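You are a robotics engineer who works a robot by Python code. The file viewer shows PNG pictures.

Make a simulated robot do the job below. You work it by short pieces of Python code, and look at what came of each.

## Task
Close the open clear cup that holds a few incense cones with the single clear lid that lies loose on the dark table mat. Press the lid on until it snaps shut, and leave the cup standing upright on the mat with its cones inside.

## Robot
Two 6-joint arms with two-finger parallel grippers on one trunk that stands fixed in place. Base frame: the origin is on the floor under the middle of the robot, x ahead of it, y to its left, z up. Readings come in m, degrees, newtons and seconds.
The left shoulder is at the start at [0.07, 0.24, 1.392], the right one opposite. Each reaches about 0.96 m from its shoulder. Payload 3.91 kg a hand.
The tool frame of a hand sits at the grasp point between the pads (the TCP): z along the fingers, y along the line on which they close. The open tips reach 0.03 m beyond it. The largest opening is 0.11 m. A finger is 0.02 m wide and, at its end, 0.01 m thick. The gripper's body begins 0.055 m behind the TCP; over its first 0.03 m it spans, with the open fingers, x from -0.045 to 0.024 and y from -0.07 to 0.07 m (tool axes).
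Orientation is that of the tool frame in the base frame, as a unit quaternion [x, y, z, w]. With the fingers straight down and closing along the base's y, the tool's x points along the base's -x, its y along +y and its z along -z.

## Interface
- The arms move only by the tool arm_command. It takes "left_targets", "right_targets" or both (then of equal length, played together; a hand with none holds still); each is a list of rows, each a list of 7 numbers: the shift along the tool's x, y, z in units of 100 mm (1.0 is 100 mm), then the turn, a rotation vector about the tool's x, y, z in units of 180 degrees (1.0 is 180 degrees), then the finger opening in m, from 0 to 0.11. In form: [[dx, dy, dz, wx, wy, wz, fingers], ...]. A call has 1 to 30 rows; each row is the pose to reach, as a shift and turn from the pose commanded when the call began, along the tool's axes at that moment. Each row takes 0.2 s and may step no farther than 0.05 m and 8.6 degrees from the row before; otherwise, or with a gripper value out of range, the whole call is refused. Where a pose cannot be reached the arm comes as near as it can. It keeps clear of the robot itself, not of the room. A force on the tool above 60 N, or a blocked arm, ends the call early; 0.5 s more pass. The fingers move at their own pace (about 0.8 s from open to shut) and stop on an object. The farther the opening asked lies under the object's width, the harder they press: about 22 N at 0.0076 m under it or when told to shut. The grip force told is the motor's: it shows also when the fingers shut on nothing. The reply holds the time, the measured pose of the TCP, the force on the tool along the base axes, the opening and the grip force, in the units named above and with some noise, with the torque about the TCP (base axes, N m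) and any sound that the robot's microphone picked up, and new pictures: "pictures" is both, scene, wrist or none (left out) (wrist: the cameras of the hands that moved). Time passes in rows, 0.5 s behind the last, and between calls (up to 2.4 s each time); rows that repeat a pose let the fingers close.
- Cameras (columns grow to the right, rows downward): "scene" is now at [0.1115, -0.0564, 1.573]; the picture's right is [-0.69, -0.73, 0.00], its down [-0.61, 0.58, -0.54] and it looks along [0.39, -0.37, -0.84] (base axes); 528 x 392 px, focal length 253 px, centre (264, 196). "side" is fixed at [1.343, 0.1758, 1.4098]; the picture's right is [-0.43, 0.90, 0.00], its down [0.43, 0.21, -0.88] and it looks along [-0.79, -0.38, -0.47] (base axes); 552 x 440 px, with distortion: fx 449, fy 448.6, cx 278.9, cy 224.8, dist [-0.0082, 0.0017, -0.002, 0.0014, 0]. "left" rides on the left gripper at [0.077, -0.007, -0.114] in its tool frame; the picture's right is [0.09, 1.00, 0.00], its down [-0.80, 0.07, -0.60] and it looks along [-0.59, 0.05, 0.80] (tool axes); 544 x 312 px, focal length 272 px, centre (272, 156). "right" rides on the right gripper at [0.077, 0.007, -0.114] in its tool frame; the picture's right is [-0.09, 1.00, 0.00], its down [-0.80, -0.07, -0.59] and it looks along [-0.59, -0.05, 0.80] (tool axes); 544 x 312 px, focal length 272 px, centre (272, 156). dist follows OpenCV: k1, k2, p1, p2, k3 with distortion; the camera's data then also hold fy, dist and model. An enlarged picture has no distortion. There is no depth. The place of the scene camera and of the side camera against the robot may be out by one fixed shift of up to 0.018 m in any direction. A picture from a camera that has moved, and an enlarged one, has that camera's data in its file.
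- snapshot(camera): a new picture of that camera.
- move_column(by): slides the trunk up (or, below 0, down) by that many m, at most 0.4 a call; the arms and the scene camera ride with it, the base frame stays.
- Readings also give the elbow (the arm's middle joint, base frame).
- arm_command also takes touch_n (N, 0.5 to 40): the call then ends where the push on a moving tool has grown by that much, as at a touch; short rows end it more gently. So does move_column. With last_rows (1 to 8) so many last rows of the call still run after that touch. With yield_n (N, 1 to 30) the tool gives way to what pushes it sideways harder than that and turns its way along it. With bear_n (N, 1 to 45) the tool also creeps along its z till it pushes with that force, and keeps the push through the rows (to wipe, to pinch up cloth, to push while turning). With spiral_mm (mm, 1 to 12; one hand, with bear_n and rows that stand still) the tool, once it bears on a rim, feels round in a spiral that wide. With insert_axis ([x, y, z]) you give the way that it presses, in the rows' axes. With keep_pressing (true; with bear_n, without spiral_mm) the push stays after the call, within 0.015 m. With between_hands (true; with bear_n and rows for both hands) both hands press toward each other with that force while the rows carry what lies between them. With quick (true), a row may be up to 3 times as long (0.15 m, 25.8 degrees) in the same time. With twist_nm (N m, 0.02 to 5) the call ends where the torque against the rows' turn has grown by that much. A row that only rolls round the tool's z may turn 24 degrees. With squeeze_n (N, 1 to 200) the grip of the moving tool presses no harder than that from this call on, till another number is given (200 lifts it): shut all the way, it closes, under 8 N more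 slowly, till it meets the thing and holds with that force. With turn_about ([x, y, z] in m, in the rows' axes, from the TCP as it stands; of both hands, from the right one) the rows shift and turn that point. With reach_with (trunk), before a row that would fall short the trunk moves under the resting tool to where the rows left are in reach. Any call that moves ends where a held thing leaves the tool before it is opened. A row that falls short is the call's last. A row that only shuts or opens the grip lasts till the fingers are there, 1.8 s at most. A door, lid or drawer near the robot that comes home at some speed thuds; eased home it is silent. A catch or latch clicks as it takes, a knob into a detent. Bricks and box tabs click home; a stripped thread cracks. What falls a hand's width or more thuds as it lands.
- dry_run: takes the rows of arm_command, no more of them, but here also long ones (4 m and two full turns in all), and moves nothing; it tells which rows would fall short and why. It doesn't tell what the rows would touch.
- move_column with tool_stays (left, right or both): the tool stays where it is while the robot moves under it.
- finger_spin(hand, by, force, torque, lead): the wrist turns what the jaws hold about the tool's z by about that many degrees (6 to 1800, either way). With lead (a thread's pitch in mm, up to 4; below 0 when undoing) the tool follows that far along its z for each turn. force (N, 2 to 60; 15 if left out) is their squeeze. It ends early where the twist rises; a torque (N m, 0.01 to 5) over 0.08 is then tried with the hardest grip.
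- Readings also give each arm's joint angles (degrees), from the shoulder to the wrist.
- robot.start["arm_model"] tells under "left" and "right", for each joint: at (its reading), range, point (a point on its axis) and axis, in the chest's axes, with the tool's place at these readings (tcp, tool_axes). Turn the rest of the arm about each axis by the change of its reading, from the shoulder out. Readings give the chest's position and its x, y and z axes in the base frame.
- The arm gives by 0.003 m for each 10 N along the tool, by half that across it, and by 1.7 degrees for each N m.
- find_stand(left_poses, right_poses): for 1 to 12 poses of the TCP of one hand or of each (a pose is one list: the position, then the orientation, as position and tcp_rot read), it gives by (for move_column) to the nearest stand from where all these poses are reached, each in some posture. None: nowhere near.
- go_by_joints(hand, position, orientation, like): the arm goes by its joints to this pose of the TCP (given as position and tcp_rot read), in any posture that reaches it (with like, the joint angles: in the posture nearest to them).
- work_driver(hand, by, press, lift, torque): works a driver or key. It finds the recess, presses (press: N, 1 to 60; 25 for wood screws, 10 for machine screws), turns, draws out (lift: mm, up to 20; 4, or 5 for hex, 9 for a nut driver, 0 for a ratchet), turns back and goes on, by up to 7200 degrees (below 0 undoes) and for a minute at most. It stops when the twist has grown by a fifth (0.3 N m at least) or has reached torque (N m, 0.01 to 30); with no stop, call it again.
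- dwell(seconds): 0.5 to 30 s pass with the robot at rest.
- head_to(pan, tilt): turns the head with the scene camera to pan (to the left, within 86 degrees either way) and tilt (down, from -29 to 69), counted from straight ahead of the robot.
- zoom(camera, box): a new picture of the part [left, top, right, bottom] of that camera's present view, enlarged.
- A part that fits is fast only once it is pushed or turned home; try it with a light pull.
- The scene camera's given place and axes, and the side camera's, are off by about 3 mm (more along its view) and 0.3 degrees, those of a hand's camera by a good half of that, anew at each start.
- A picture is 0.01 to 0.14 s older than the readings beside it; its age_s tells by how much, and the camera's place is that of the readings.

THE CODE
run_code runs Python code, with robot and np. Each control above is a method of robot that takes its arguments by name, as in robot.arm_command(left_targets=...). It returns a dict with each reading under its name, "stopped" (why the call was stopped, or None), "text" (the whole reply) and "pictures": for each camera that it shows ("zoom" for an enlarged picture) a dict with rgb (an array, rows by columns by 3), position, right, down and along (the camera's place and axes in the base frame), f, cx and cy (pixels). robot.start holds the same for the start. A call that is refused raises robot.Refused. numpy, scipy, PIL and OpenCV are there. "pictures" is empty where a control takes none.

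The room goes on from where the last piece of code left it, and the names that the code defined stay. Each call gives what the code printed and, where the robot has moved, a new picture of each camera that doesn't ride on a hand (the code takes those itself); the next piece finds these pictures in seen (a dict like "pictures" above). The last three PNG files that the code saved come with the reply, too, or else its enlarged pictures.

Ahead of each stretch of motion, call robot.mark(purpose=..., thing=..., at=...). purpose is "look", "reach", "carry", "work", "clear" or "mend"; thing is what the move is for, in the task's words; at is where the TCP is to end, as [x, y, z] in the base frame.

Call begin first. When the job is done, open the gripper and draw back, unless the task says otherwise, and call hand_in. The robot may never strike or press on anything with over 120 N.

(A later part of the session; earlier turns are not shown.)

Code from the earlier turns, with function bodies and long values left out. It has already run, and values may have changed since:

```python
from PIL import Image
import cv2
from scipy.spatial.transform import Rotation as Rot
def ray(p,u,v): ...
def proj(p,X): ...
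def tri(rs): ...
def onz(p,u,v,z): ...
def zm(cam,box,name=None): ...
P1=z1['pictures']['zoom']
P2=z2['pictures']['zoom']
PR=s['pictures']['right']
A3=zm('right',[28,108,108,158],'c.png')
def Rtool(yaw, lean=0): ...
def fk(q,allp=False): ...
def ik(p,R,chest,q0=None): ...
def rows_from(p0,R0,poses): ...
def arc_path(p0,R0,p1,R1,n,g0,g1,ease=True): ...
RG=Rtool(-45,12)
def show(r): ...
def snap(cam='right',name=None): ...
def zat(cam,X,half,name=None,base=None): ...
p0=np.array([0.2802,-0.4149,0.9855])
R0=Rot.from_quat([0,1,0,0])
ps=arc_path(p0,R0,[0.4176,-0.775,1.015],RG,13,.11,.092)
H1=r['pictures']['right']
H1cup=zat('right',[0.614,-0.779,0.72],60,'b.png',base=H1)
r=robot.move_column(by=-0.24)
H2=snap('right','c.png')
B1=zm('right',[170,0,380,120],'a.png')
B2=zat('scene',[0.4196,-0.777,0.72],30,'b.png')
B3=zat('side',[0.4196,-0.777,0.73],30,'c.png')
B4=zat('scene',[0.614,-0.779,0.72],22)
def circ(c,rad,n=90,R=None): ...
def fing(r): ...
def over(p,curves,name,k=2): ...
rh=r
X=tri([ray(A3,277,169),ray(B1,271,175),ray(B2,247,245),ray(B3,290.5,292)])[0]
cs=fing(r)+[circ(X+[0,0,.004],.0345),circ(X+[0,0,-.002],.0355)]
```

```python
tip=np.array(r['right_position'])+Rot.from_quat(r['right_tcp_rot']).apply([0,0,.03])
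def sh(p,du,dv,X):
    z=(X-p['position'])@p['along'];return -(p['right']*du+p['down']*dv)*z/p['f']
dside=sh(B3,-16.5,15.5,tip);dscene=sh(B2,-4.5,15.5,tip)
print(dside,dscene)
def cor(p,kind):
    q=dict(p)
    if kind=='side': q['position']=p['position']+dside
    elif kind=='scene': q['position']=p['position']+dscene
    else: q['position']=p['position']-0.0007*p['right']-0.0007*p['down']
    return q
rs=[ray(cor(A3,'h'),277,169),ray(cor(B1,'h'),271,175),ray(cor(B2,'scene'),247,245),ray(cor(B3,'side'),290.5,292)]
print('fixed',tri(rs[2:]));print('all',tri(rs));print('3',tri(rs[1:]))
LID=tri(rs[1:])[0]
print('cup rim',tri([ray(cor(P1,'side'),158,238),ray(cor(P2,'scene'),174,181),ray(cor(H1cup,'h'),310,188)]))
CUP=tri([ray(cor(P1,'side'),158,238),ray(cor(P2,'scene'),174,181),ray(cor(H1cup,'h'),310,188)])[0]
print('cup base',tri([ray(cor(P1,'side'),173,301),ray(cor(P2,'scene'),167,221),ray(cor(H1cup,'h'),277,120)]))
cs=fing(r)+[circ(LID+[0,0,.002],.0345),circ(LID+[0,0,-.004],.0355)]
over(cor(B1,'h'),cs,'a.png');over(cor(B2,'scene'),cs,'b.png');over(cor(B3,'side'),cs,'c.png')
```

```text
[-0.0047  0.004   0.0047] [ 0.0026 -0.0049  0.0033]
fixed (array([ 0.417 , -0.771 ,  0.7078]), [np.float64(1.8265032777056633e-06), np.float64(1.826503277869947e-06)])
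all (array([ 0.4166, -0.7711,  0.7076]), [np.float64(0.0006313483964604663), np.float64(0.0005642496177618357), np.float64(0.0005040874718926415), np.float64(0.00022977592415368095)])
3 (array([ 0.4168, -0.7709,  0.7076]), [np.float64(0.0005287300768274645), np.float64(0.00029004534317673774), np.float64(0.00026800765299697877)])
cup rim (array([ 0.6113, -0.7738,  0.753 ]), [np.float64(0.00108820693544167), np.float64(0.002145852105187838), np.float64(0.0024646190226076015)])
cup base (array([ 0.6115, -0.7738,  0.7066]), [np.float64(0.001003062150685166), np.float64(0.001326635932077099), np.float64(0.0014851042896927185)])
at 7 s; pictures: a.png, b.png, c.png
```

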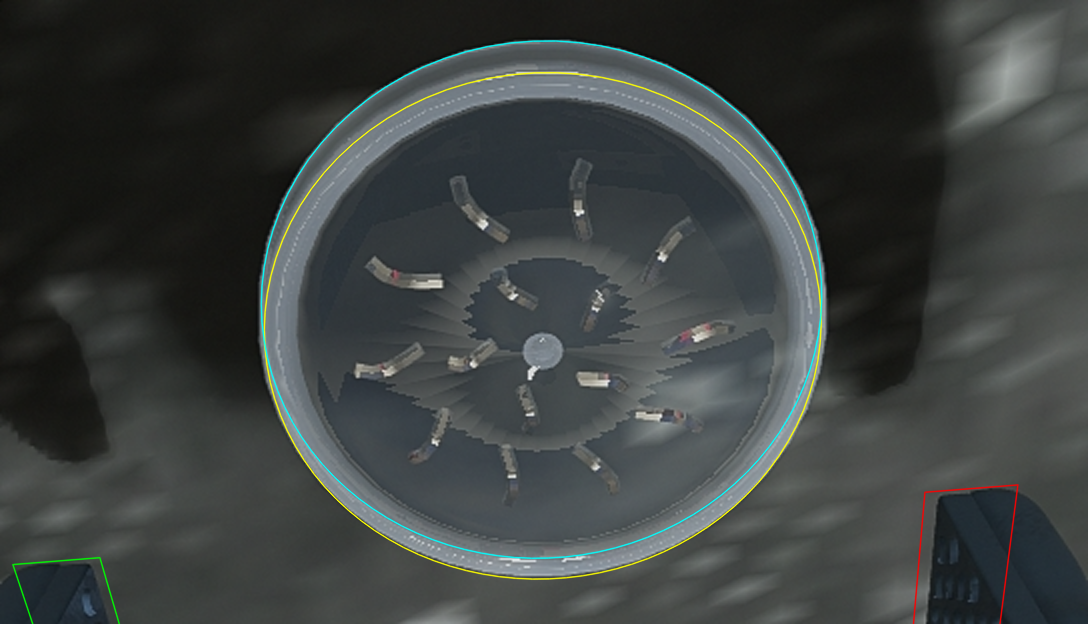

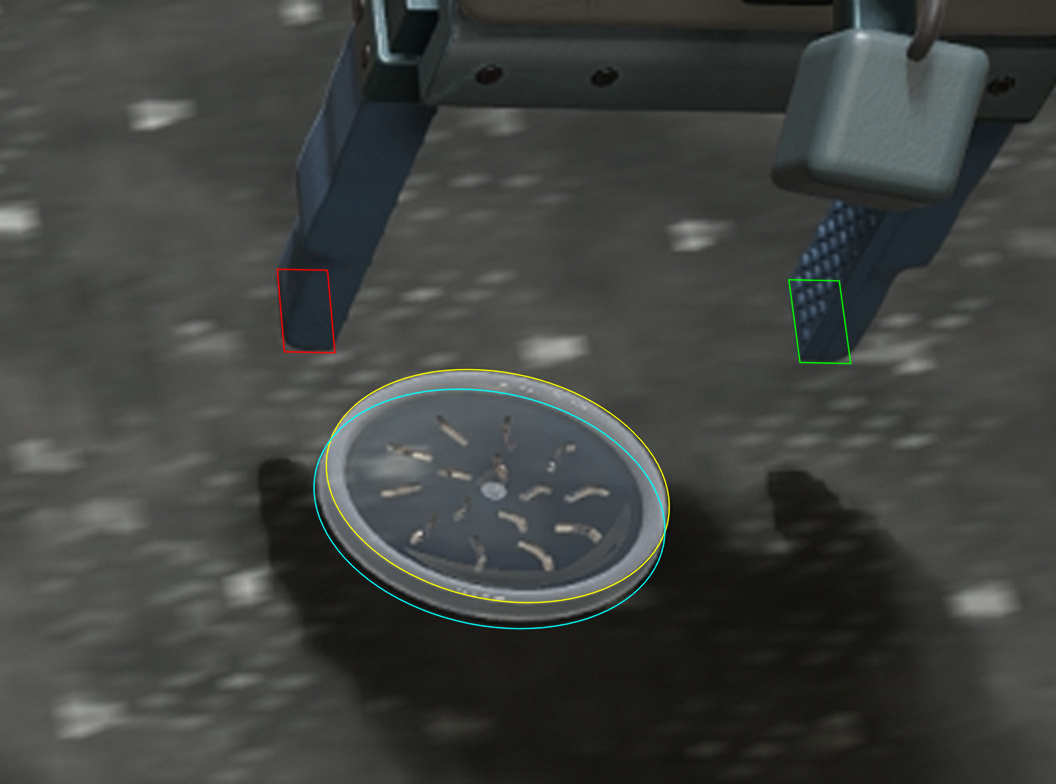

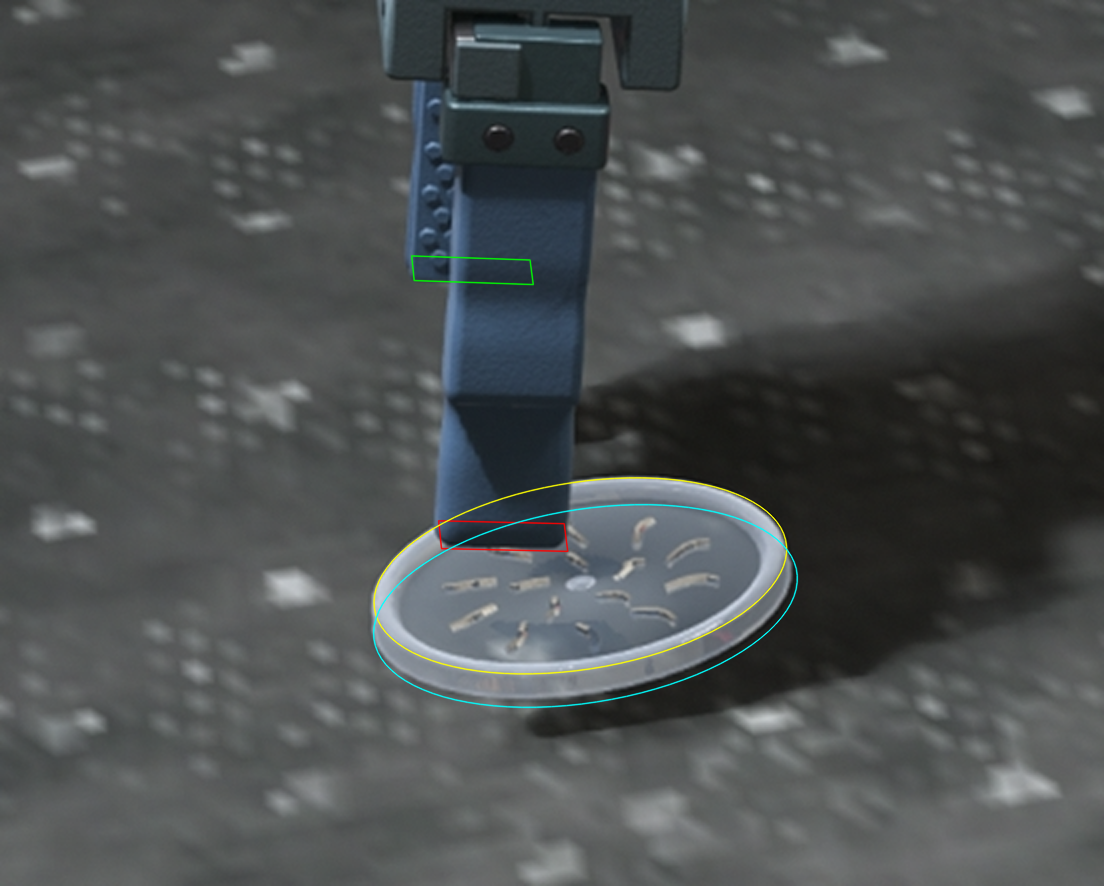

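```python
for i in range(5):
    s=robot.snapshot(camera='right');print(s['pictures']['right']['position'],s['pictures']['right']['along'],s.get('right_position'),s.get('time'))
print(s['text'])
def cam_in_tool(p,r):
    R=Rot.from_quat(r['right_tcp_rot']);return R.inv().apply(p['position']-np.array(r['right_position'])),R.inv().apply([p['right'],p['down'],p['along']])
print(cam_in_tool(PR,robot.start));print(cam_in_tool(H2,rh))
print(H1['position'],H1['position']-H2['position'])
```

```text
[ 0.3527 -0.7009  0.8692] [ 0.4903 -0.565  -0.6635] None None
[ 0.3527 -0.7009  0.8692] [ 0.4903 -0.565  -0.6635] None None
[ 0.3527 -0.7009  0.8692] [ 0.4903 -0.565  -0.6635] None None
[ 0.3527 -0.7009  0.8692] [ 0.4903 -0.565  -0.6635] None None
[ 0.3527 -0.7009  0.8692] [ 0.4903 -0.565  -0.6635] None None
taken
(array([ 0.0775,  0.0068, -0.115 ]), array([[-0.0876,  0.9962, -0.0023],
       [-0.8008, -0.0717, -0.5945],
       [-0.5925, -0.0502,  0.8041]]))
(array([ 0.0769,  0.0088, -0.1148]), array([[-0.0852,  0.9964, -0.0006],
       [-0.8006, -0.0688, -0.5951],
       [-0.5929, -0.0503,  0.8036]]))
[ 0.3527 -0.7014  1.1073] [ 0.     -0.0005  0.2381]
at 7 s; pictures: none, as the robot has not moved
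```

```python
CT=np.array([0.0771,0.0072,-0.1143])
Rc=Rot.from_matrix(((cam_in_tool(PR,robot.start)[1]+cam_in_tool(H2,rh)[1])/2).T)  # cam axes in tool
def tcp_of(p):
    R=Rot.from_matrix(np.array([p['right'],p['down'],p['along']]).T)*Rc.inv()
    return p['position']-R.apply(CT),R
pt,Rt=tcp_of(H2);print(pt,(Rt*RG.inv()).as_rotvec(degrees=True))
dd=pt-np.array(rh['right_position']);dside=dside+dd;dscene=dscene+dd
rs=[ray(cor(A3,'h'),277,169),ray(cor(B1,'h'),271,175),ray(cor(B2,'scene'),247,245),ray(cor(B3,'side'),290.5,292)]
print(tri(rs),tri(rs[1:]))
LID=onz(cor(B1,'h'),271,175,tri(rs[1:])[0][2]);print(LID)
def line(p0,p1,n,R,g0,g1=None,ease=True):
    g1=g0 if g1 is None else g1
    out=[]
    for i in range(1,n+1):
        t=i/n
        if ease:t=t*t*(3-2*t)*0.7+0.3*t
        out.append((np.array(p0)*(1-t)+np.array(p1)*t,R,g0+(g1-g0)*t))
    return out
G=LID-RG.apply([0.003,0,0.028]);G[2]=0.7368;print(G)
robot.mark(purpose='reach',thing='clear lid',at=list(map(float,G)))
ps=line(pt,G+[0,0,.004],6,Rt,.092,.086,ease=False)+line(G+[0,0,.004],G-[0,0,.003],8,Rt,.086,ease=False)+[(G-[0,0,.002],Rt,.086)]
r=robot.arm_command(right_targets=rows_from(pt,Rt,ps),touch_n=2.0,last_rows=1,pictures='wrist');print(r['text'])
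H3=r['pictures']['right'];pt,Rt=tcp_of(H3);print(pt,(Rt*RG.inv()).as_rotvec(degrees=True))
C1=zm('right',[150,30,400,174],'a.png')
C2=zat('scene',[0.4196,-0.777,0.705],24,'b.png')
C3=zat('side',[0.4196,-0.777,0.71],24,'c.png')
```

```text
[ 0.4174 -0.7763  0.7734] [-0.0189  0.0787 -0.1326]
(array([ 0.4171, -0.771 ,  0.7075]), [np.float64(0.0011130043541667462), np.float64(0.0007376051754023556), np.float64(0.0015190242295357065), np.float64(0.00012560987261697818)]) (array([ 0.4175, -0.7706,  0.7077]), [np.float64(0.0010909563689783337), np.float64(0.0010172304957241055), np.float64(0.00018885536000835416)])
[ 0.4163 -0.7705  0.7077]
[ 0.4142 -0.7684  0.7368]
time: 11.7
left_position: [0.724, 0.2386, 0.7442]
left_tcp_rot: [-0.001, 1.0, 0.001, -0.001]
left_contact_force: [0.1, -0.4, 0.2]
left_ft_torque: [-0.01, 0.01, -0.03]
left_finger_gap: 0.1101
left_gripper_force: 0.1
left_joint angles: [43.7, 0.1, 0.0, 60.2, 0.0, -103.9, 0.0]
left_elbow: [0.3676, 0.2386, 0.8691]
right_position: [0.4119, -0.769, 0.7423]
right_tcp_rot: [0.381, 0.919, -0.039, 0.096]
right_contact_force: [0.4, 0.3, 1.2]
right_ft_torque: [0.04, 0.0, -0.04]
right_finger_gap: 0.0861
right_gripper_force: 0.0
right_joint angles: [-18.3, 77.3, 0.0, 76.8, 74.8, -59.2, 34.4]
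right_elbow: [0.0617, -0.6384, 1.0586]
right joints allow a turn about the tool's z of: [130.0, -200.0]
a touch in row 13; it went on from row 15
trunk travel left (down, up): [-0.647, 0.293]
chest position: [0.002, -0.0018, 1.1519]
chest axes: [[1.0, 0.0, -0.0027], [0.0, 1.0, 0.0017], [0.0027, -0.0017, 1.0]]
head pan, tilt: [-43.4, 57.5]
[ 0.4107 -0.7687  0.7413] [ 0.2523  0.2607 -0.2021]
at 12 s; pictures: scene, side, a.png, b.png, c.png
```

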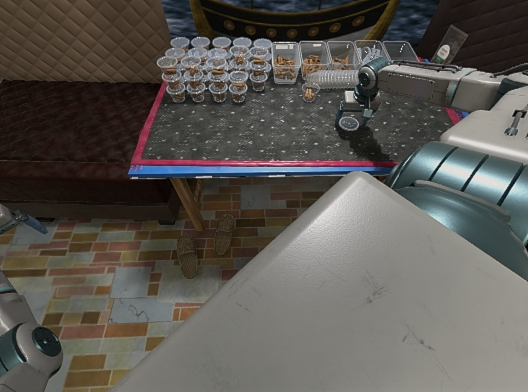

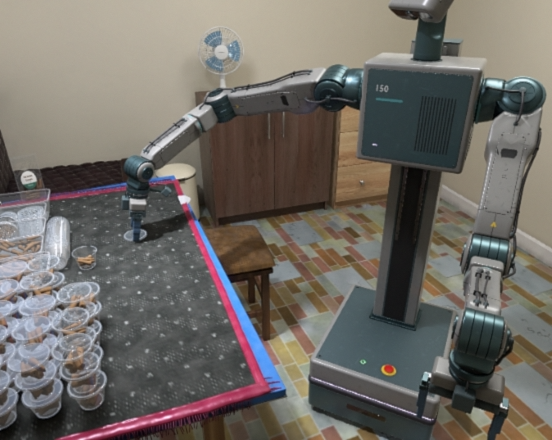

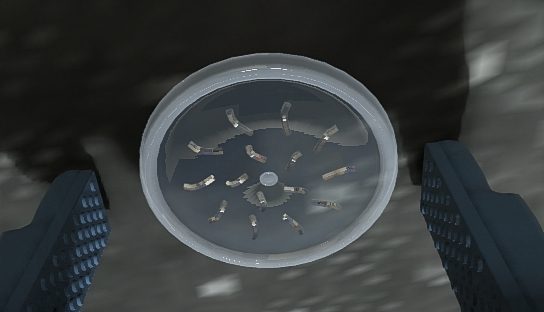

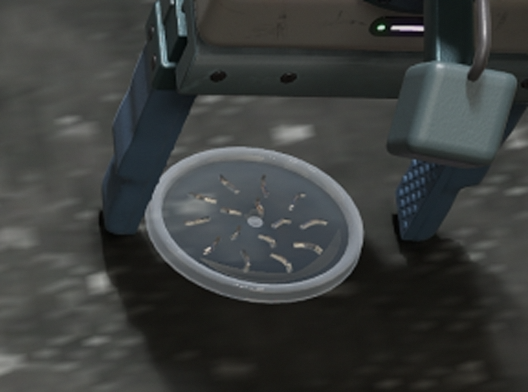

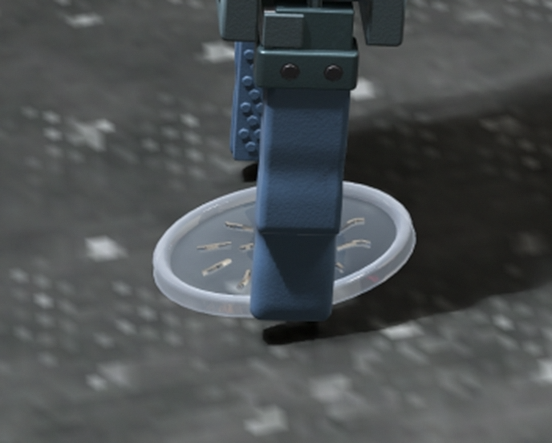

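```python
def fing2(p,R,g):
    return [p+R.apply([[-.01,s*g/2,.03],[.01,s*g/2,.03],[.01,s*(g/2+.01),.03],[-.01,s*(g/2+.01),.03]]) for s in (1,-1)]
print(tri([ray(cor(B1,'h'),271,175),ray(cor(C1,'h'),268,179)]))
print(onz(cor(C1,'h'),268,179,.7077))
print(tri([ray(cor(C1,'h'),268,179),ray(cor(C2,'scene'),255,222),ray(cor(B3,'side'),290.5,292)]))
cs=fing2(pt,Rt,.0861)+[circ(LID+[0,0,.0025],.0345),circ(LID+[0,0,-.003],.0355)]
over(cor(C1,'h'),cs,'a.png');over(cor(C2,'scene'),cs,'b.png');over(cor(C3,'side'),cs,'c.png')
for rr in (rh,r):
    p,R=fk(np.array(rr['right_joint angles']));print(np.array(rr['chest axes']).T@p+rr['chest position'])
```

```text
(array([ 0.4138, -0.7691,  0.712 ]), [np.float64(0.0009021889776059123), np.float64(0.0009021889776059467)])
[ 0.4154 -0.7723  0.7077]
(array([ 0.4171, -0.7717,  0.707 ]), [np.float64(0.0016752884582959188), np.float64(0.0018783464227563286), np.float64(0.0004695295016312438)])
[ 0.4132 -0.7759  0.7769]
[ 0.4085 -0.7666  0.7446]
at 12 s; pictures: a.png, b.png, c.png
```

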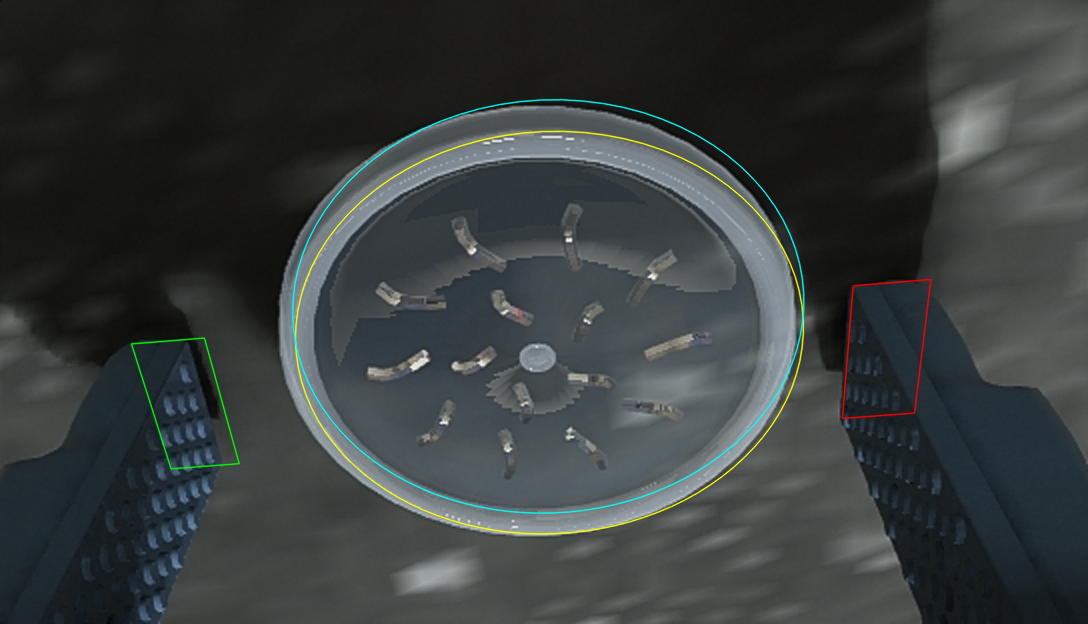

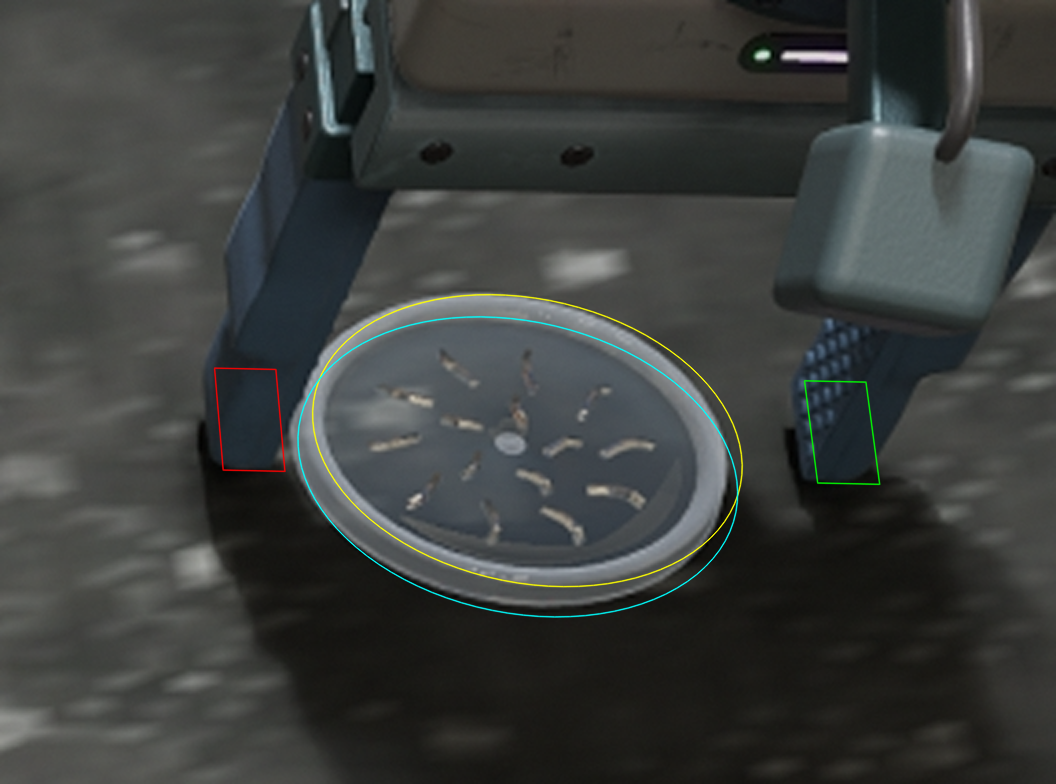

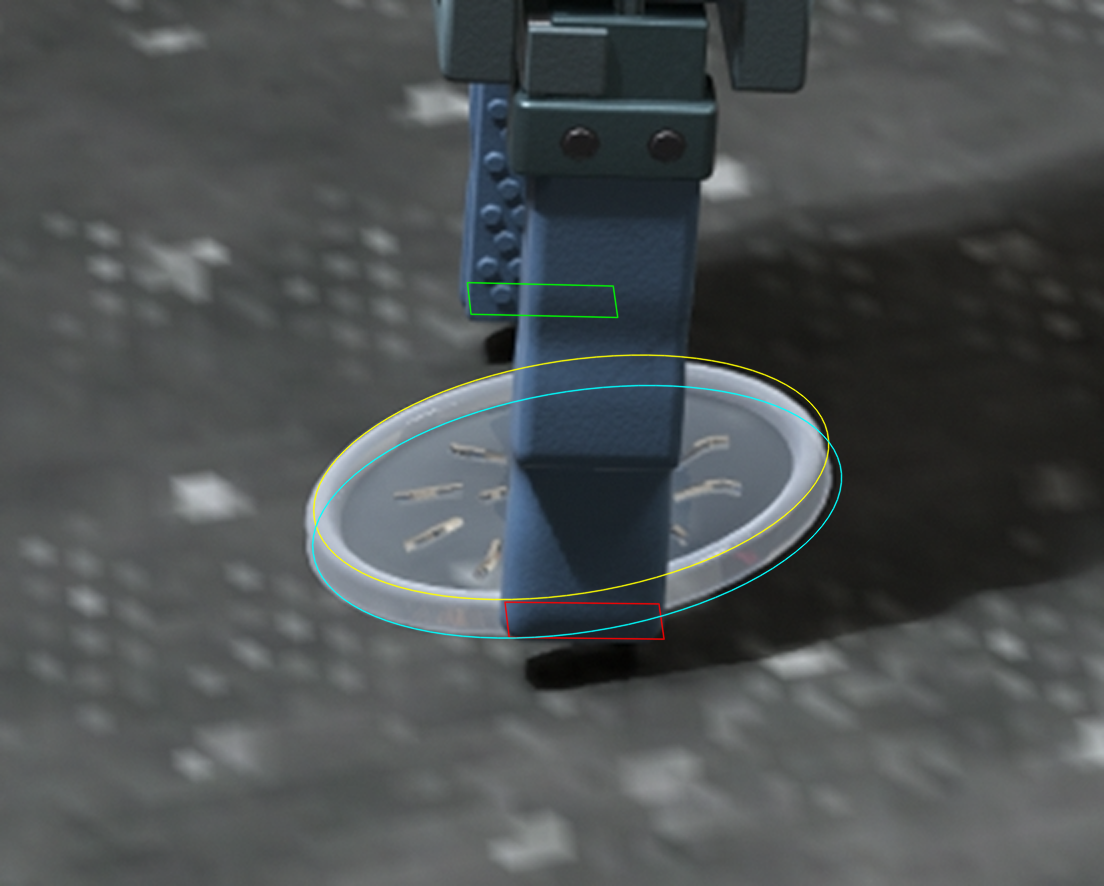

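```python
def cor(p,kind):
    q=dict(p)
    if kind=='side': q['position']=p['position']+dside
    elif kind=='scene': q['position']=p['position']+dscene
    else: q['position']=p['position']-0.0002*p['right']-0.0007*p['down']
    return q
dside=dside-dd*0.5;dscene=dscene-dd
hd=np.array([1,-1,0])/2**.5;lat=np.array([1,1,0])/2**.5;up=np.array([0,0,1.])
def rel(ds,gs):
    return [[*map(float,RG.inv().apply(d)*10),0,0,0,float(g)] for d,g in zip(ds,gs)]
d=0.002*hd+0.0014*lat-0.0042*up
robot.mark(purpose='reach',thing='clear lid',at=list(map(float,pt+d)))
r=robot.arm_command(right_targets=rel([d*.4,d*.8,d],[.083,.079,.079]),pictures='wrist');show(r)
H4=r['pictures']['right'];pt,Rt=tcp_of(H4);print(pt,(Rt*RG.inv()).as_rotvec(degrees=True))
C1=zm('right',[150,30,400,174],'a.png')
C2=zat('scene',[0.4196,-0.777,0.705],24,'b.png')
C3=zat('side',[0.4196,-0.777,0.71],24,'c.png')
```

```text
stopped None
time 12.9
right_position [0.4133, -0.769, 0.7382]
right_tcp_rot [0.381, 0.919, -0.039, 0.095]
right_contact_force [-1.9, 1.1, 1.8]
right_ft_torque [0.1, -0.04, 0.07]
right_finger_gap 0.0791
right_gripper_force 0.0
right_joint angles [-16.6, 75.7, 0.0, 76.1, 73.1, -60.2, 33.7]
chest position [0.0017, -0.0015, 1.1519]
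[ 0.4124 -0.7675  0.7378] [ 0.0612  0.1702 -0.13  ]
at 13 s; pictures: scene, side, a.png, b.png, c.png
```

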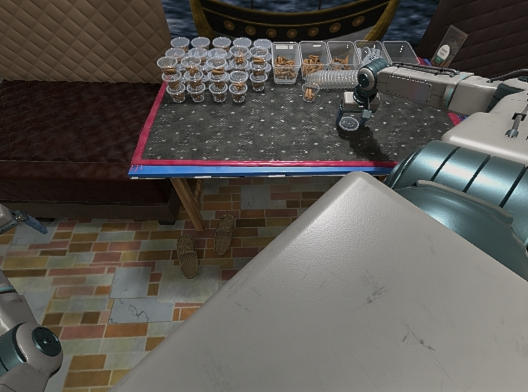

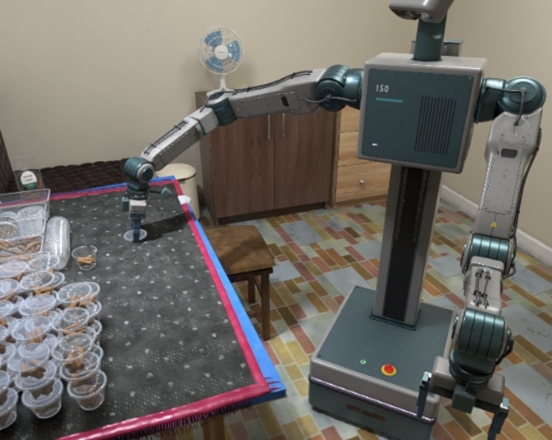

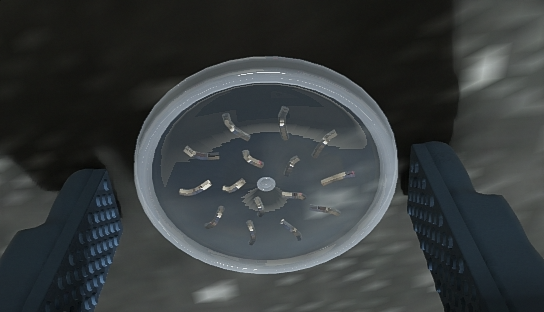

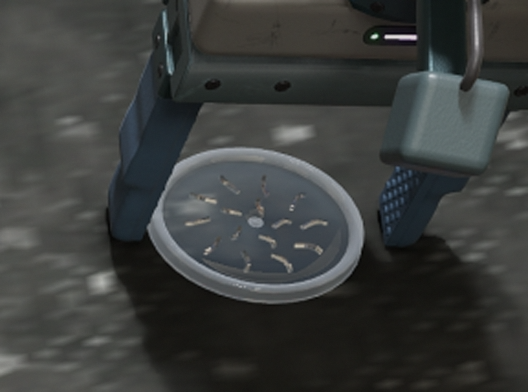

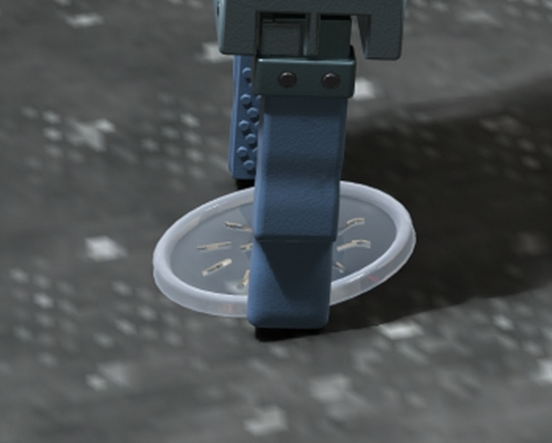

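```python
d=0.0003*up
r=robot.arm_command(right_targets=rel([d,d],[0.0,0.0]),squeeze_n=10,pictures='wrist');show(r);print(r['text'][-420:])
H5=r['pictures']['right'];pt,Rt=tcp_of(H5);print(pt,(Rt*RG.inv()).as_rotvec(degrees=True));rg=r;ptg=pt
D1=zm('right',[150,30,400,174],'a.png')
D2=zat('scene',[0.4196,-0.777,0.705],24,'b.png')
D3=zat('side',[0.4196,-0.777,0.71],24,'c.png')
```

```text
stopped None
time 14.4
right_position [0.4137, -0.7693, 0.7382]
right_tcp_rot [0.38, 0.919, -0.039, 0.095]
right_contact_force [-0.8, -0.1, 2.5]
right_ft_torque [-0.01, 0.0, -0.03]
right_finger_gap 0.0714
right_gripper_force 8.2
right_joint angles [-16.1, 75.4, 0.0, 75.9, 73.0, -60.7, 33.3]
chest position [0.0019, -0.0014, 1.1519]
-0.03]
right_finger_gap: 0.0714
right_gripper_force: 8.2
right_joint angles: [-16.1, 75.4, 0.0, 75.9, 73.0, -60.7, 33.3]
right_elbow: [0.0627, -0.6369, 1.0467]
right joints allow a turn about the tool's z of: [140.0, -200.0]
trunk travel left (down, up): [-0.647, 0.293]
chest position: [0.0019, -0.0014, 1.1519]
chest axes: [[1.0, 0.0, -0.0025], [0.0, 1.0, 0.0013], [0.0025, -0.0013, 1.0]]
head pan, tilt: [-43.4, 57.5]
[ 0.4144 -0.7686  0.7382] [ 0.1977  0.2609 -0.0708]
at 14 s; pictures: scene, side, a.png, b.png, c.png
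```

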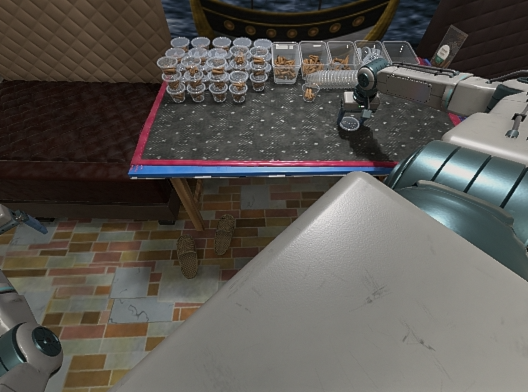

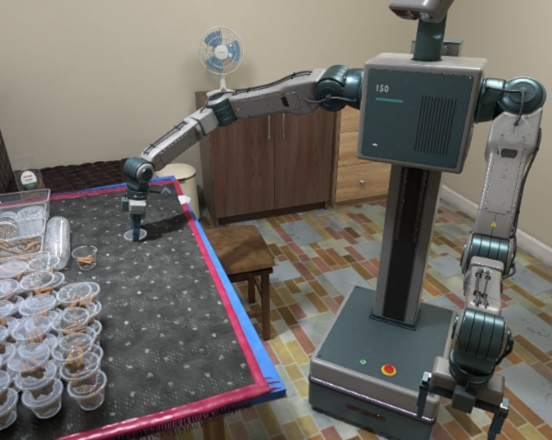

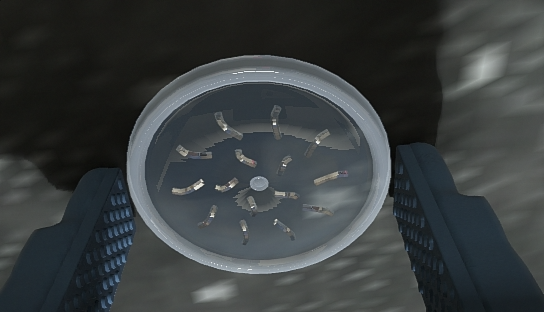

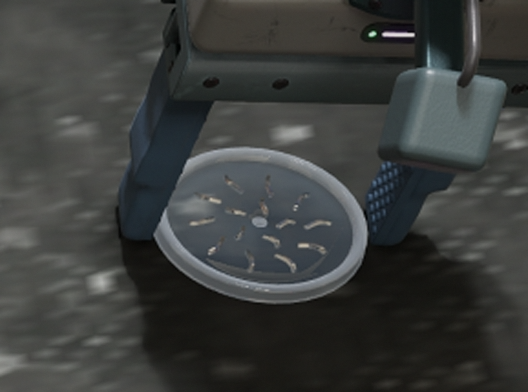

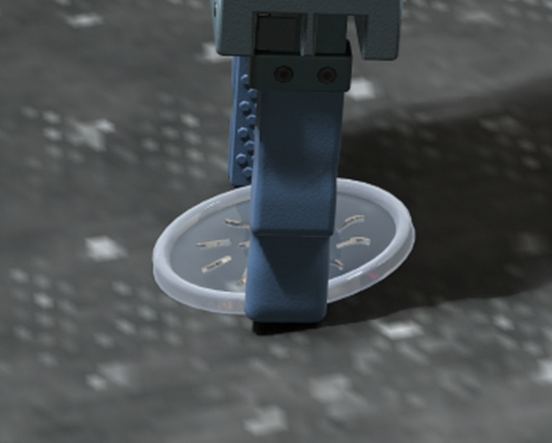

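```python
CUP=tri([ray(cor(P1,'side'),158,238),ray(cor(P2,'scene'),174,181),ray(cor(H1cup,'h'),310,188)])[0];print(CUP)
pc=(pt+np.array(r['right_position']))/2
T=np.array([CUP[0]-0.0016,CUP[1]+0.0016,0.801])
def bez(P,n):
    P=[np.array(p,float) for p in P];out=[]
    for i in range(1,n+1):
        t=i/n;t=t*t*(3-2*t)*0.75+0.25*t
        Q=P
        while len(Q)>1:Q=[a*(1-t)+b*t for a,b in zip(Q[:-1],Q[1:])]
        out.append(Q[0])
    return out
path=bez([pc,pc+[0,0,.05],[0.49,T[1],0.818],T],14)
print(np.array(path))
rows=rel([p-pc for p in path],[0]*14)
dr=robot.dry_run(right_targets=rows)['text'];print(dr)
if 'every row' in dr:
    robot.mark(purpose='carry',thing='clear lid',at=list(map(float,T)))
    r=robot.arm_command(right_targets=rows,pictures='wrist');show(r)
    H6=r['pictures']['right'];pt,Rt=tcp_of(H6);print(pt,(Rt*RG.inv()).as_rotvec(degrees=True))
    E1=zm('right',[150,30,400,174],'a.png')
    E2=zat('scene',CUP,24,'b.png')
    E3=zat('side',CUP,28,'c.png')
```

```text
[ 0.6115 -0.7737  0.753 ]
[[ 0.4142 -0.7689  0.7425]
 [ 0.4154 -0.769   0.7494]
 [ 0.4186 -0.7691  0.7582]
 [ 0.4248 -0.7693  0.768 ]
 [ 0.4347 -0.7696  0.7779]
 [ 0.4489 -0.7701  0.787 ]
 [ 0.467  -0.7705  0.7947]
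 [ 0.4886 -0.771   0.8005]
 [ 0.5126 -0.7714  0.8042]
 [ 0.5374 -0.7717  0.8057]
 [ 0.5615 -0.7719  0.8055]
 [ 0.5829 -0.772   0.8041]
 [ 0.5996 -0.7721  0.8024]
 [ 0.6099 -0.7721  0.801 ]]
every row is in reach
stopped None
time 17.7
right_position [0.6096, -0.7717, 0.7999]
right_tcp_rot [0.38, 0.919, -0.041, 0.096]
right_contact_force [0.0, 0.2, -0.8]
right_ft_torque [0.0, -0.03, -0.01]
right_finger_gap 0.0714
right_gripper_force 8.2
right_joint angles [45.0, 46.7, 0.0, 41.9, 28.7, -84.4, 11.9]
chest position [0.0031, -0.0024, 1.1512]
[ 0.6101 -0.7725  0.8013] [-0.0427  0.047   0.0054]
at 18 s; pictures: scene, side, a.png, b.png, c.png
```

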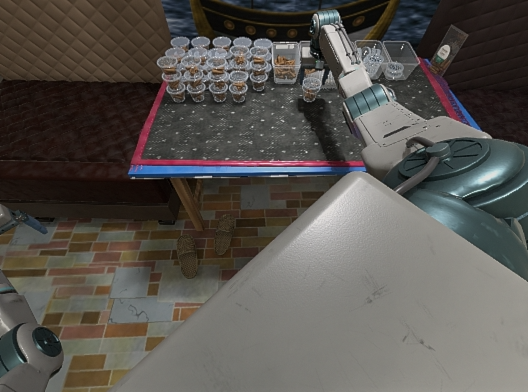

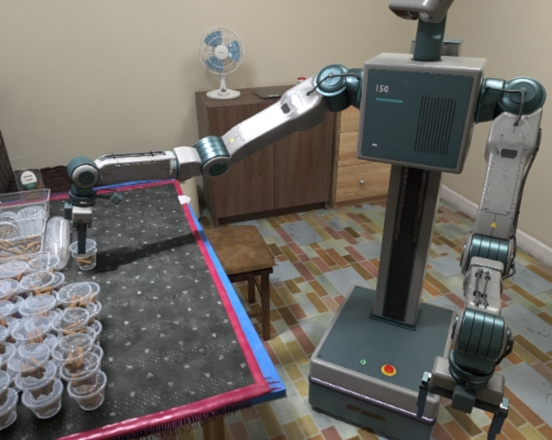

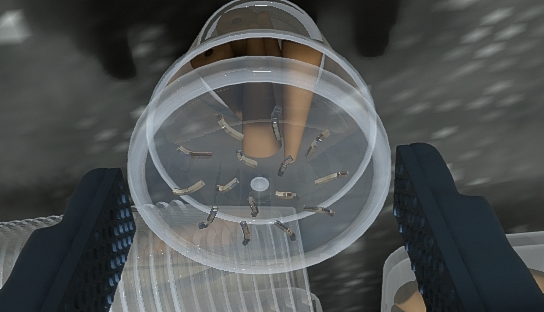

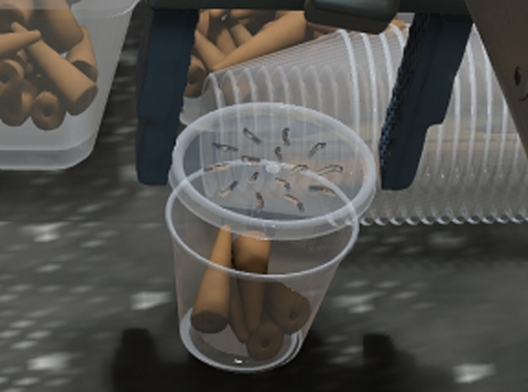

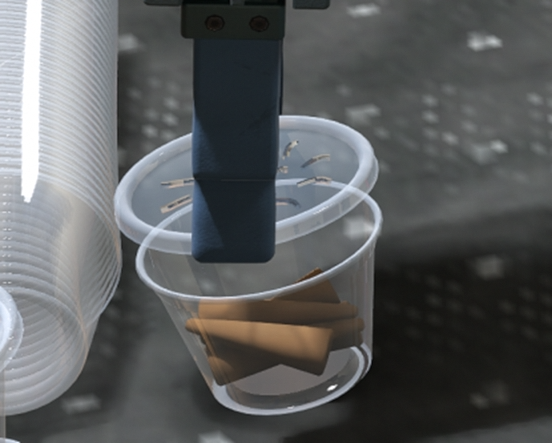

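```python
rE=r;ptE=pt
LIDn=tri([ray(cor(E1,'h'),259,184),ray(cor(E2,'scene'),272.5,168)]);print(LIDn)
LIDn=LIDn[0]
def big(p,name,k=2):
    im=cv2.resize(np.ascontiguousarray(p['rgb']),None,fx=k,fy=k,interpolation=cv2.INTER_CUBIC);Image.fromarray(im).save(name)
cs=[circ(CUP,.0335),circ(LIDn+[0,0,-.003],.0355),circ(LIDn+[0,0,.0022],.0347)]
over(cor(E1,'h'),cs,'a.png');over(cor(E2,'scene'),cs,'b.png');over(cor(E3,'side'),cs,'c.png')
```

```text
(array([ 0.6146, -0.7802,  0.7662]), [np.float64(0.0007527159634650619), np.float64(0.0007527159634652058)])
at 18 s; pictures: a.png, b.png, c.png
```

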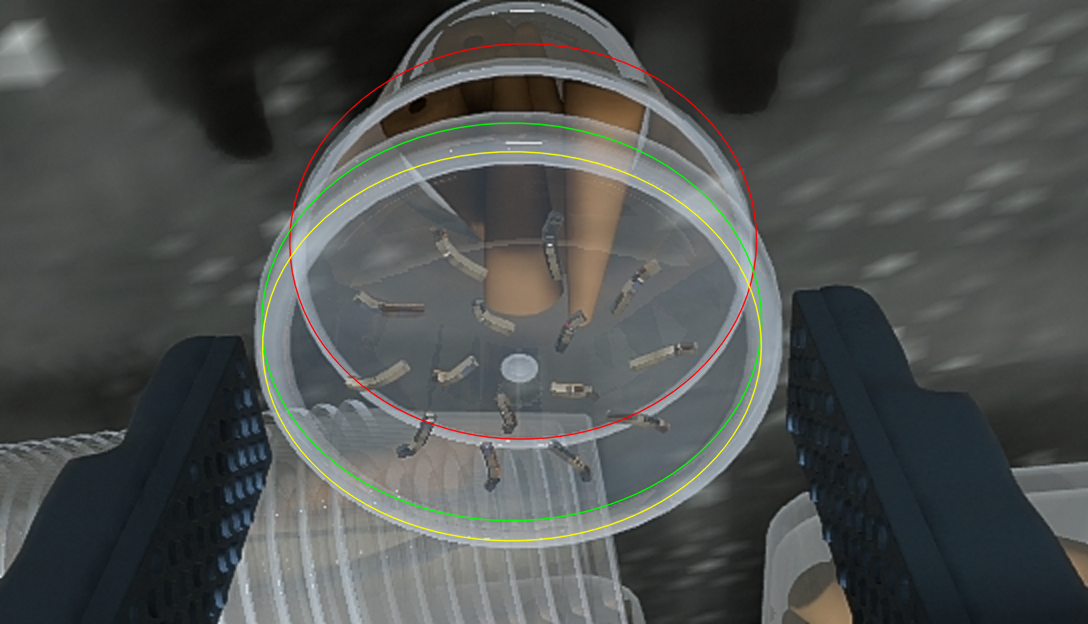

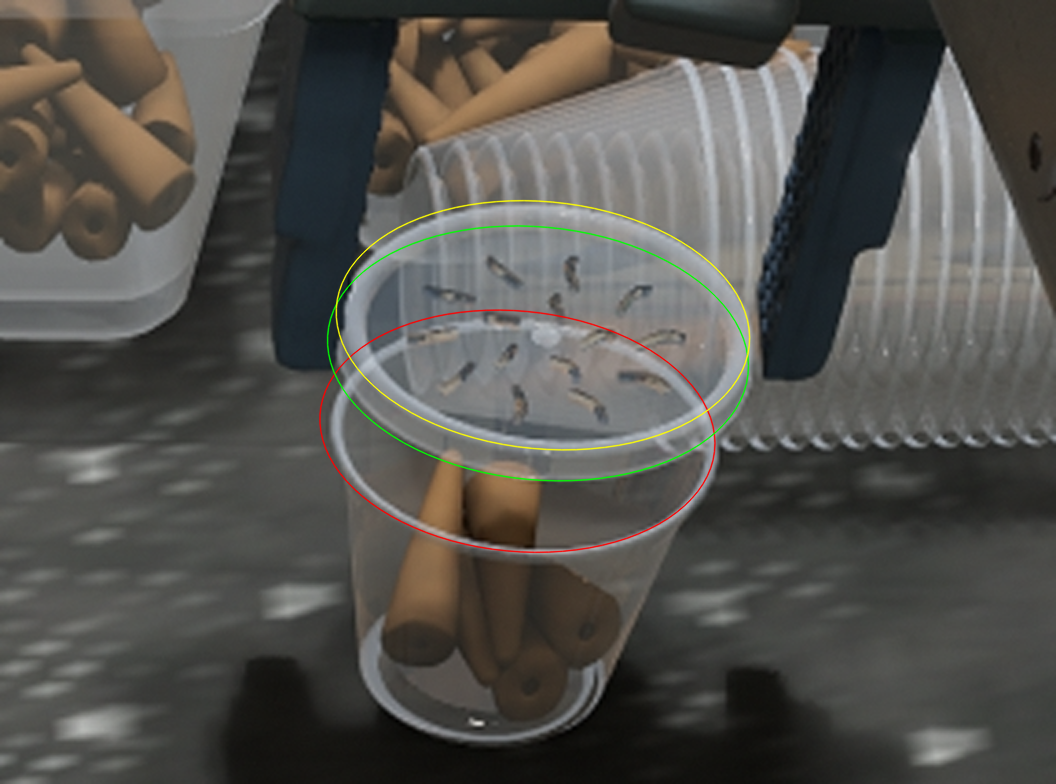

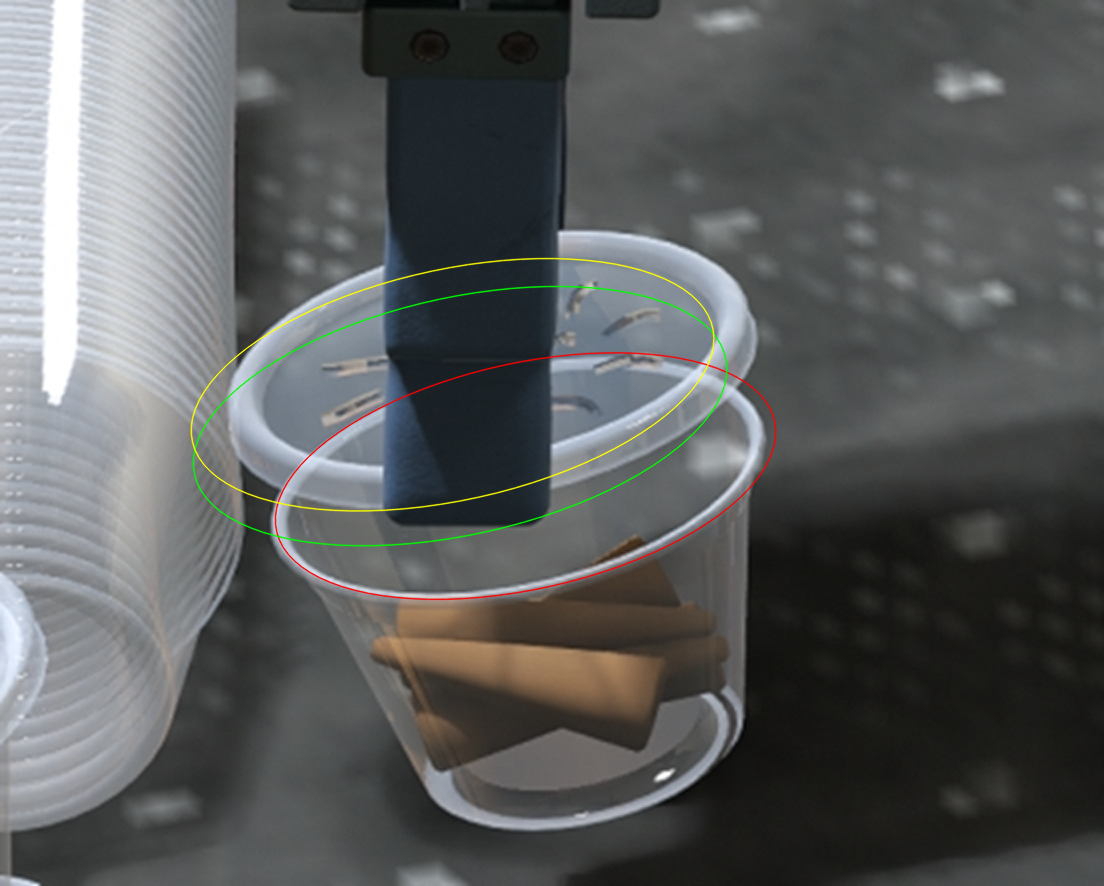

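```python
from scipy.ndimage import map_coordinates, gaussian_filter
def gray(p): return gaussian_filter(p['rgb'][...,2].astype(float),0.8)
def normals(uv):
    t=np.roll(uv,-1,0)-np.roll(uv,1,0);n=np.c_[t[:,1],-t[:,0]];n/=np.linalg.norm(n,axis=1)[:,None]
    return n*np.sign(((uv-uv.mean(0))*n).sum(1))[:,None]
def samp(g,uv): return map_coordinates(g,[uv[...,1]-.5,uv[...,0]-.5],order=1,mode='nearest')
def ridge_score(p,g,c,rad,w):
    uv=proj(p,circ(c,rad,240));n=normals(uv)
    a=samp(g,uv);return np.clip(np.minimum(a-samp(g,uv+w*n),a-samp(g,uv-w*n)),-10,30).mean()
ang=np.linspace(0,2*np.pi,240,endpoint=False);DN=np.c_[np.cos(ang),np.sin(ang)]
def lid_sil(p,c,rb=.0355,rt=.0347,h=.005,R=None):
    top=np.array([0,0,h]) if R is None else R.apply([0,0,h])
    uv=proj(p,np.r_[circ(c,rb,720,R),circ(c+top,rt,720,R)])
    return uv[np.argmax(uv@DN.T,0)]
def edge_score(p,g,c,**k):
    uv=lid_sil(p,c,**k);return np.clip(samp(g,uv-1.5*DN)-samp(g,uv+1.5*DN),-5,60).mean()
from scipy.optimize import minimize
def fit2(fun,p,c,span=0.005):
    best=None
    for a in np.arange(-span,span+1e-9,0.0004):
        for b in np.arange(-span,span+1e-9,0.0004):
            s=fun(c+a*p['right']+b*p['down'])
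            if best is None or s>best[0]:best=(s,a,b)
    m=minimize(lambda x:-fun(c+x[0]*1e-3*p['right']+x[1]*1e-3*p['down']),np.array(best[1:])*1e3,method='Nelder-Mead',options=dict(initial_simplex=np.array(best[1:])*1e3+np.array([[0,0],[.2,0],[0,.2]])))
    return m.x[0]*1e-3*p['right']+m.x[1]*1e-3*p['down'],-m.fun
# lid bottom centre: at grasp, carried by the TCP's motion
Lg=onz(cor(D1,'h'),259,184,.7087);print(Lg,Lg-ptg)
Lb=Lg-ptg+ptE-[0,0,.003];print(Lb)
cams=[];rays_=[]
for p,k,w in ((E1,'h',6),(E2,'scene',4.5),(E3,'side',5.5)):
    q=cor(p,k);g=gray(q)
    d,s=fit2(lambda c:edge_score(q,g,c),q,Lb,0.004);q['position']=q['position']-d
    d2,s2=fit2(lambda c:ridge_score(q,g,c,.0323,w),q,CUP,0.005)
    print(k,d,s,d2,s2);cams.append(q)
    v=CUP+d2-q['position'];rays_.append((q['position'],v/np.linalg.norm(v)))
Cn,res=tri(rays_);print(Cn,res,'offset',Cn-Lb,(Cn-Lb)@hd,(Cn-Lb)@lat)
cs=[circ(Cn,.0323),circ(Lb,.0355),circ(Lb+[0,0,.005],.0347)]
for q,n in zip(cams,'abc'):over(q,cs,n+'.png')
```

```text
[ 0.4165 -0.7722  0.7087] [ 0.0021 -0.0037 -0.0295]
[ 0.6122 -0.7762  0.7689]
h [0.0002 0.0001 0.    ] 51.20679234005171 [ 0.0006 -0.001   0.0013] 26.233690225159883
scene [-0.0027  0.0004 -0.0014] 30.635638065536444 [ 0.0011 -0.0005  0.0007] 22.073263564042122
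side [-0.0001  0.001  -0.0006] 32.756330805173974 [ 0.001  -0.002  -0.0001] 24.386668523307108
[ 0.6129 -0.7751  0.7532] [np.float64(0.000285874340194119), np.float64(0.0003210272169639183), np.float64(9.368312939005307e-05)] offset [ 0.0007  0.001  -0.0157] -0.00023296308012949252 0.001238940637781357
at 18 s; pictures: a.png, b.png, c.png
```

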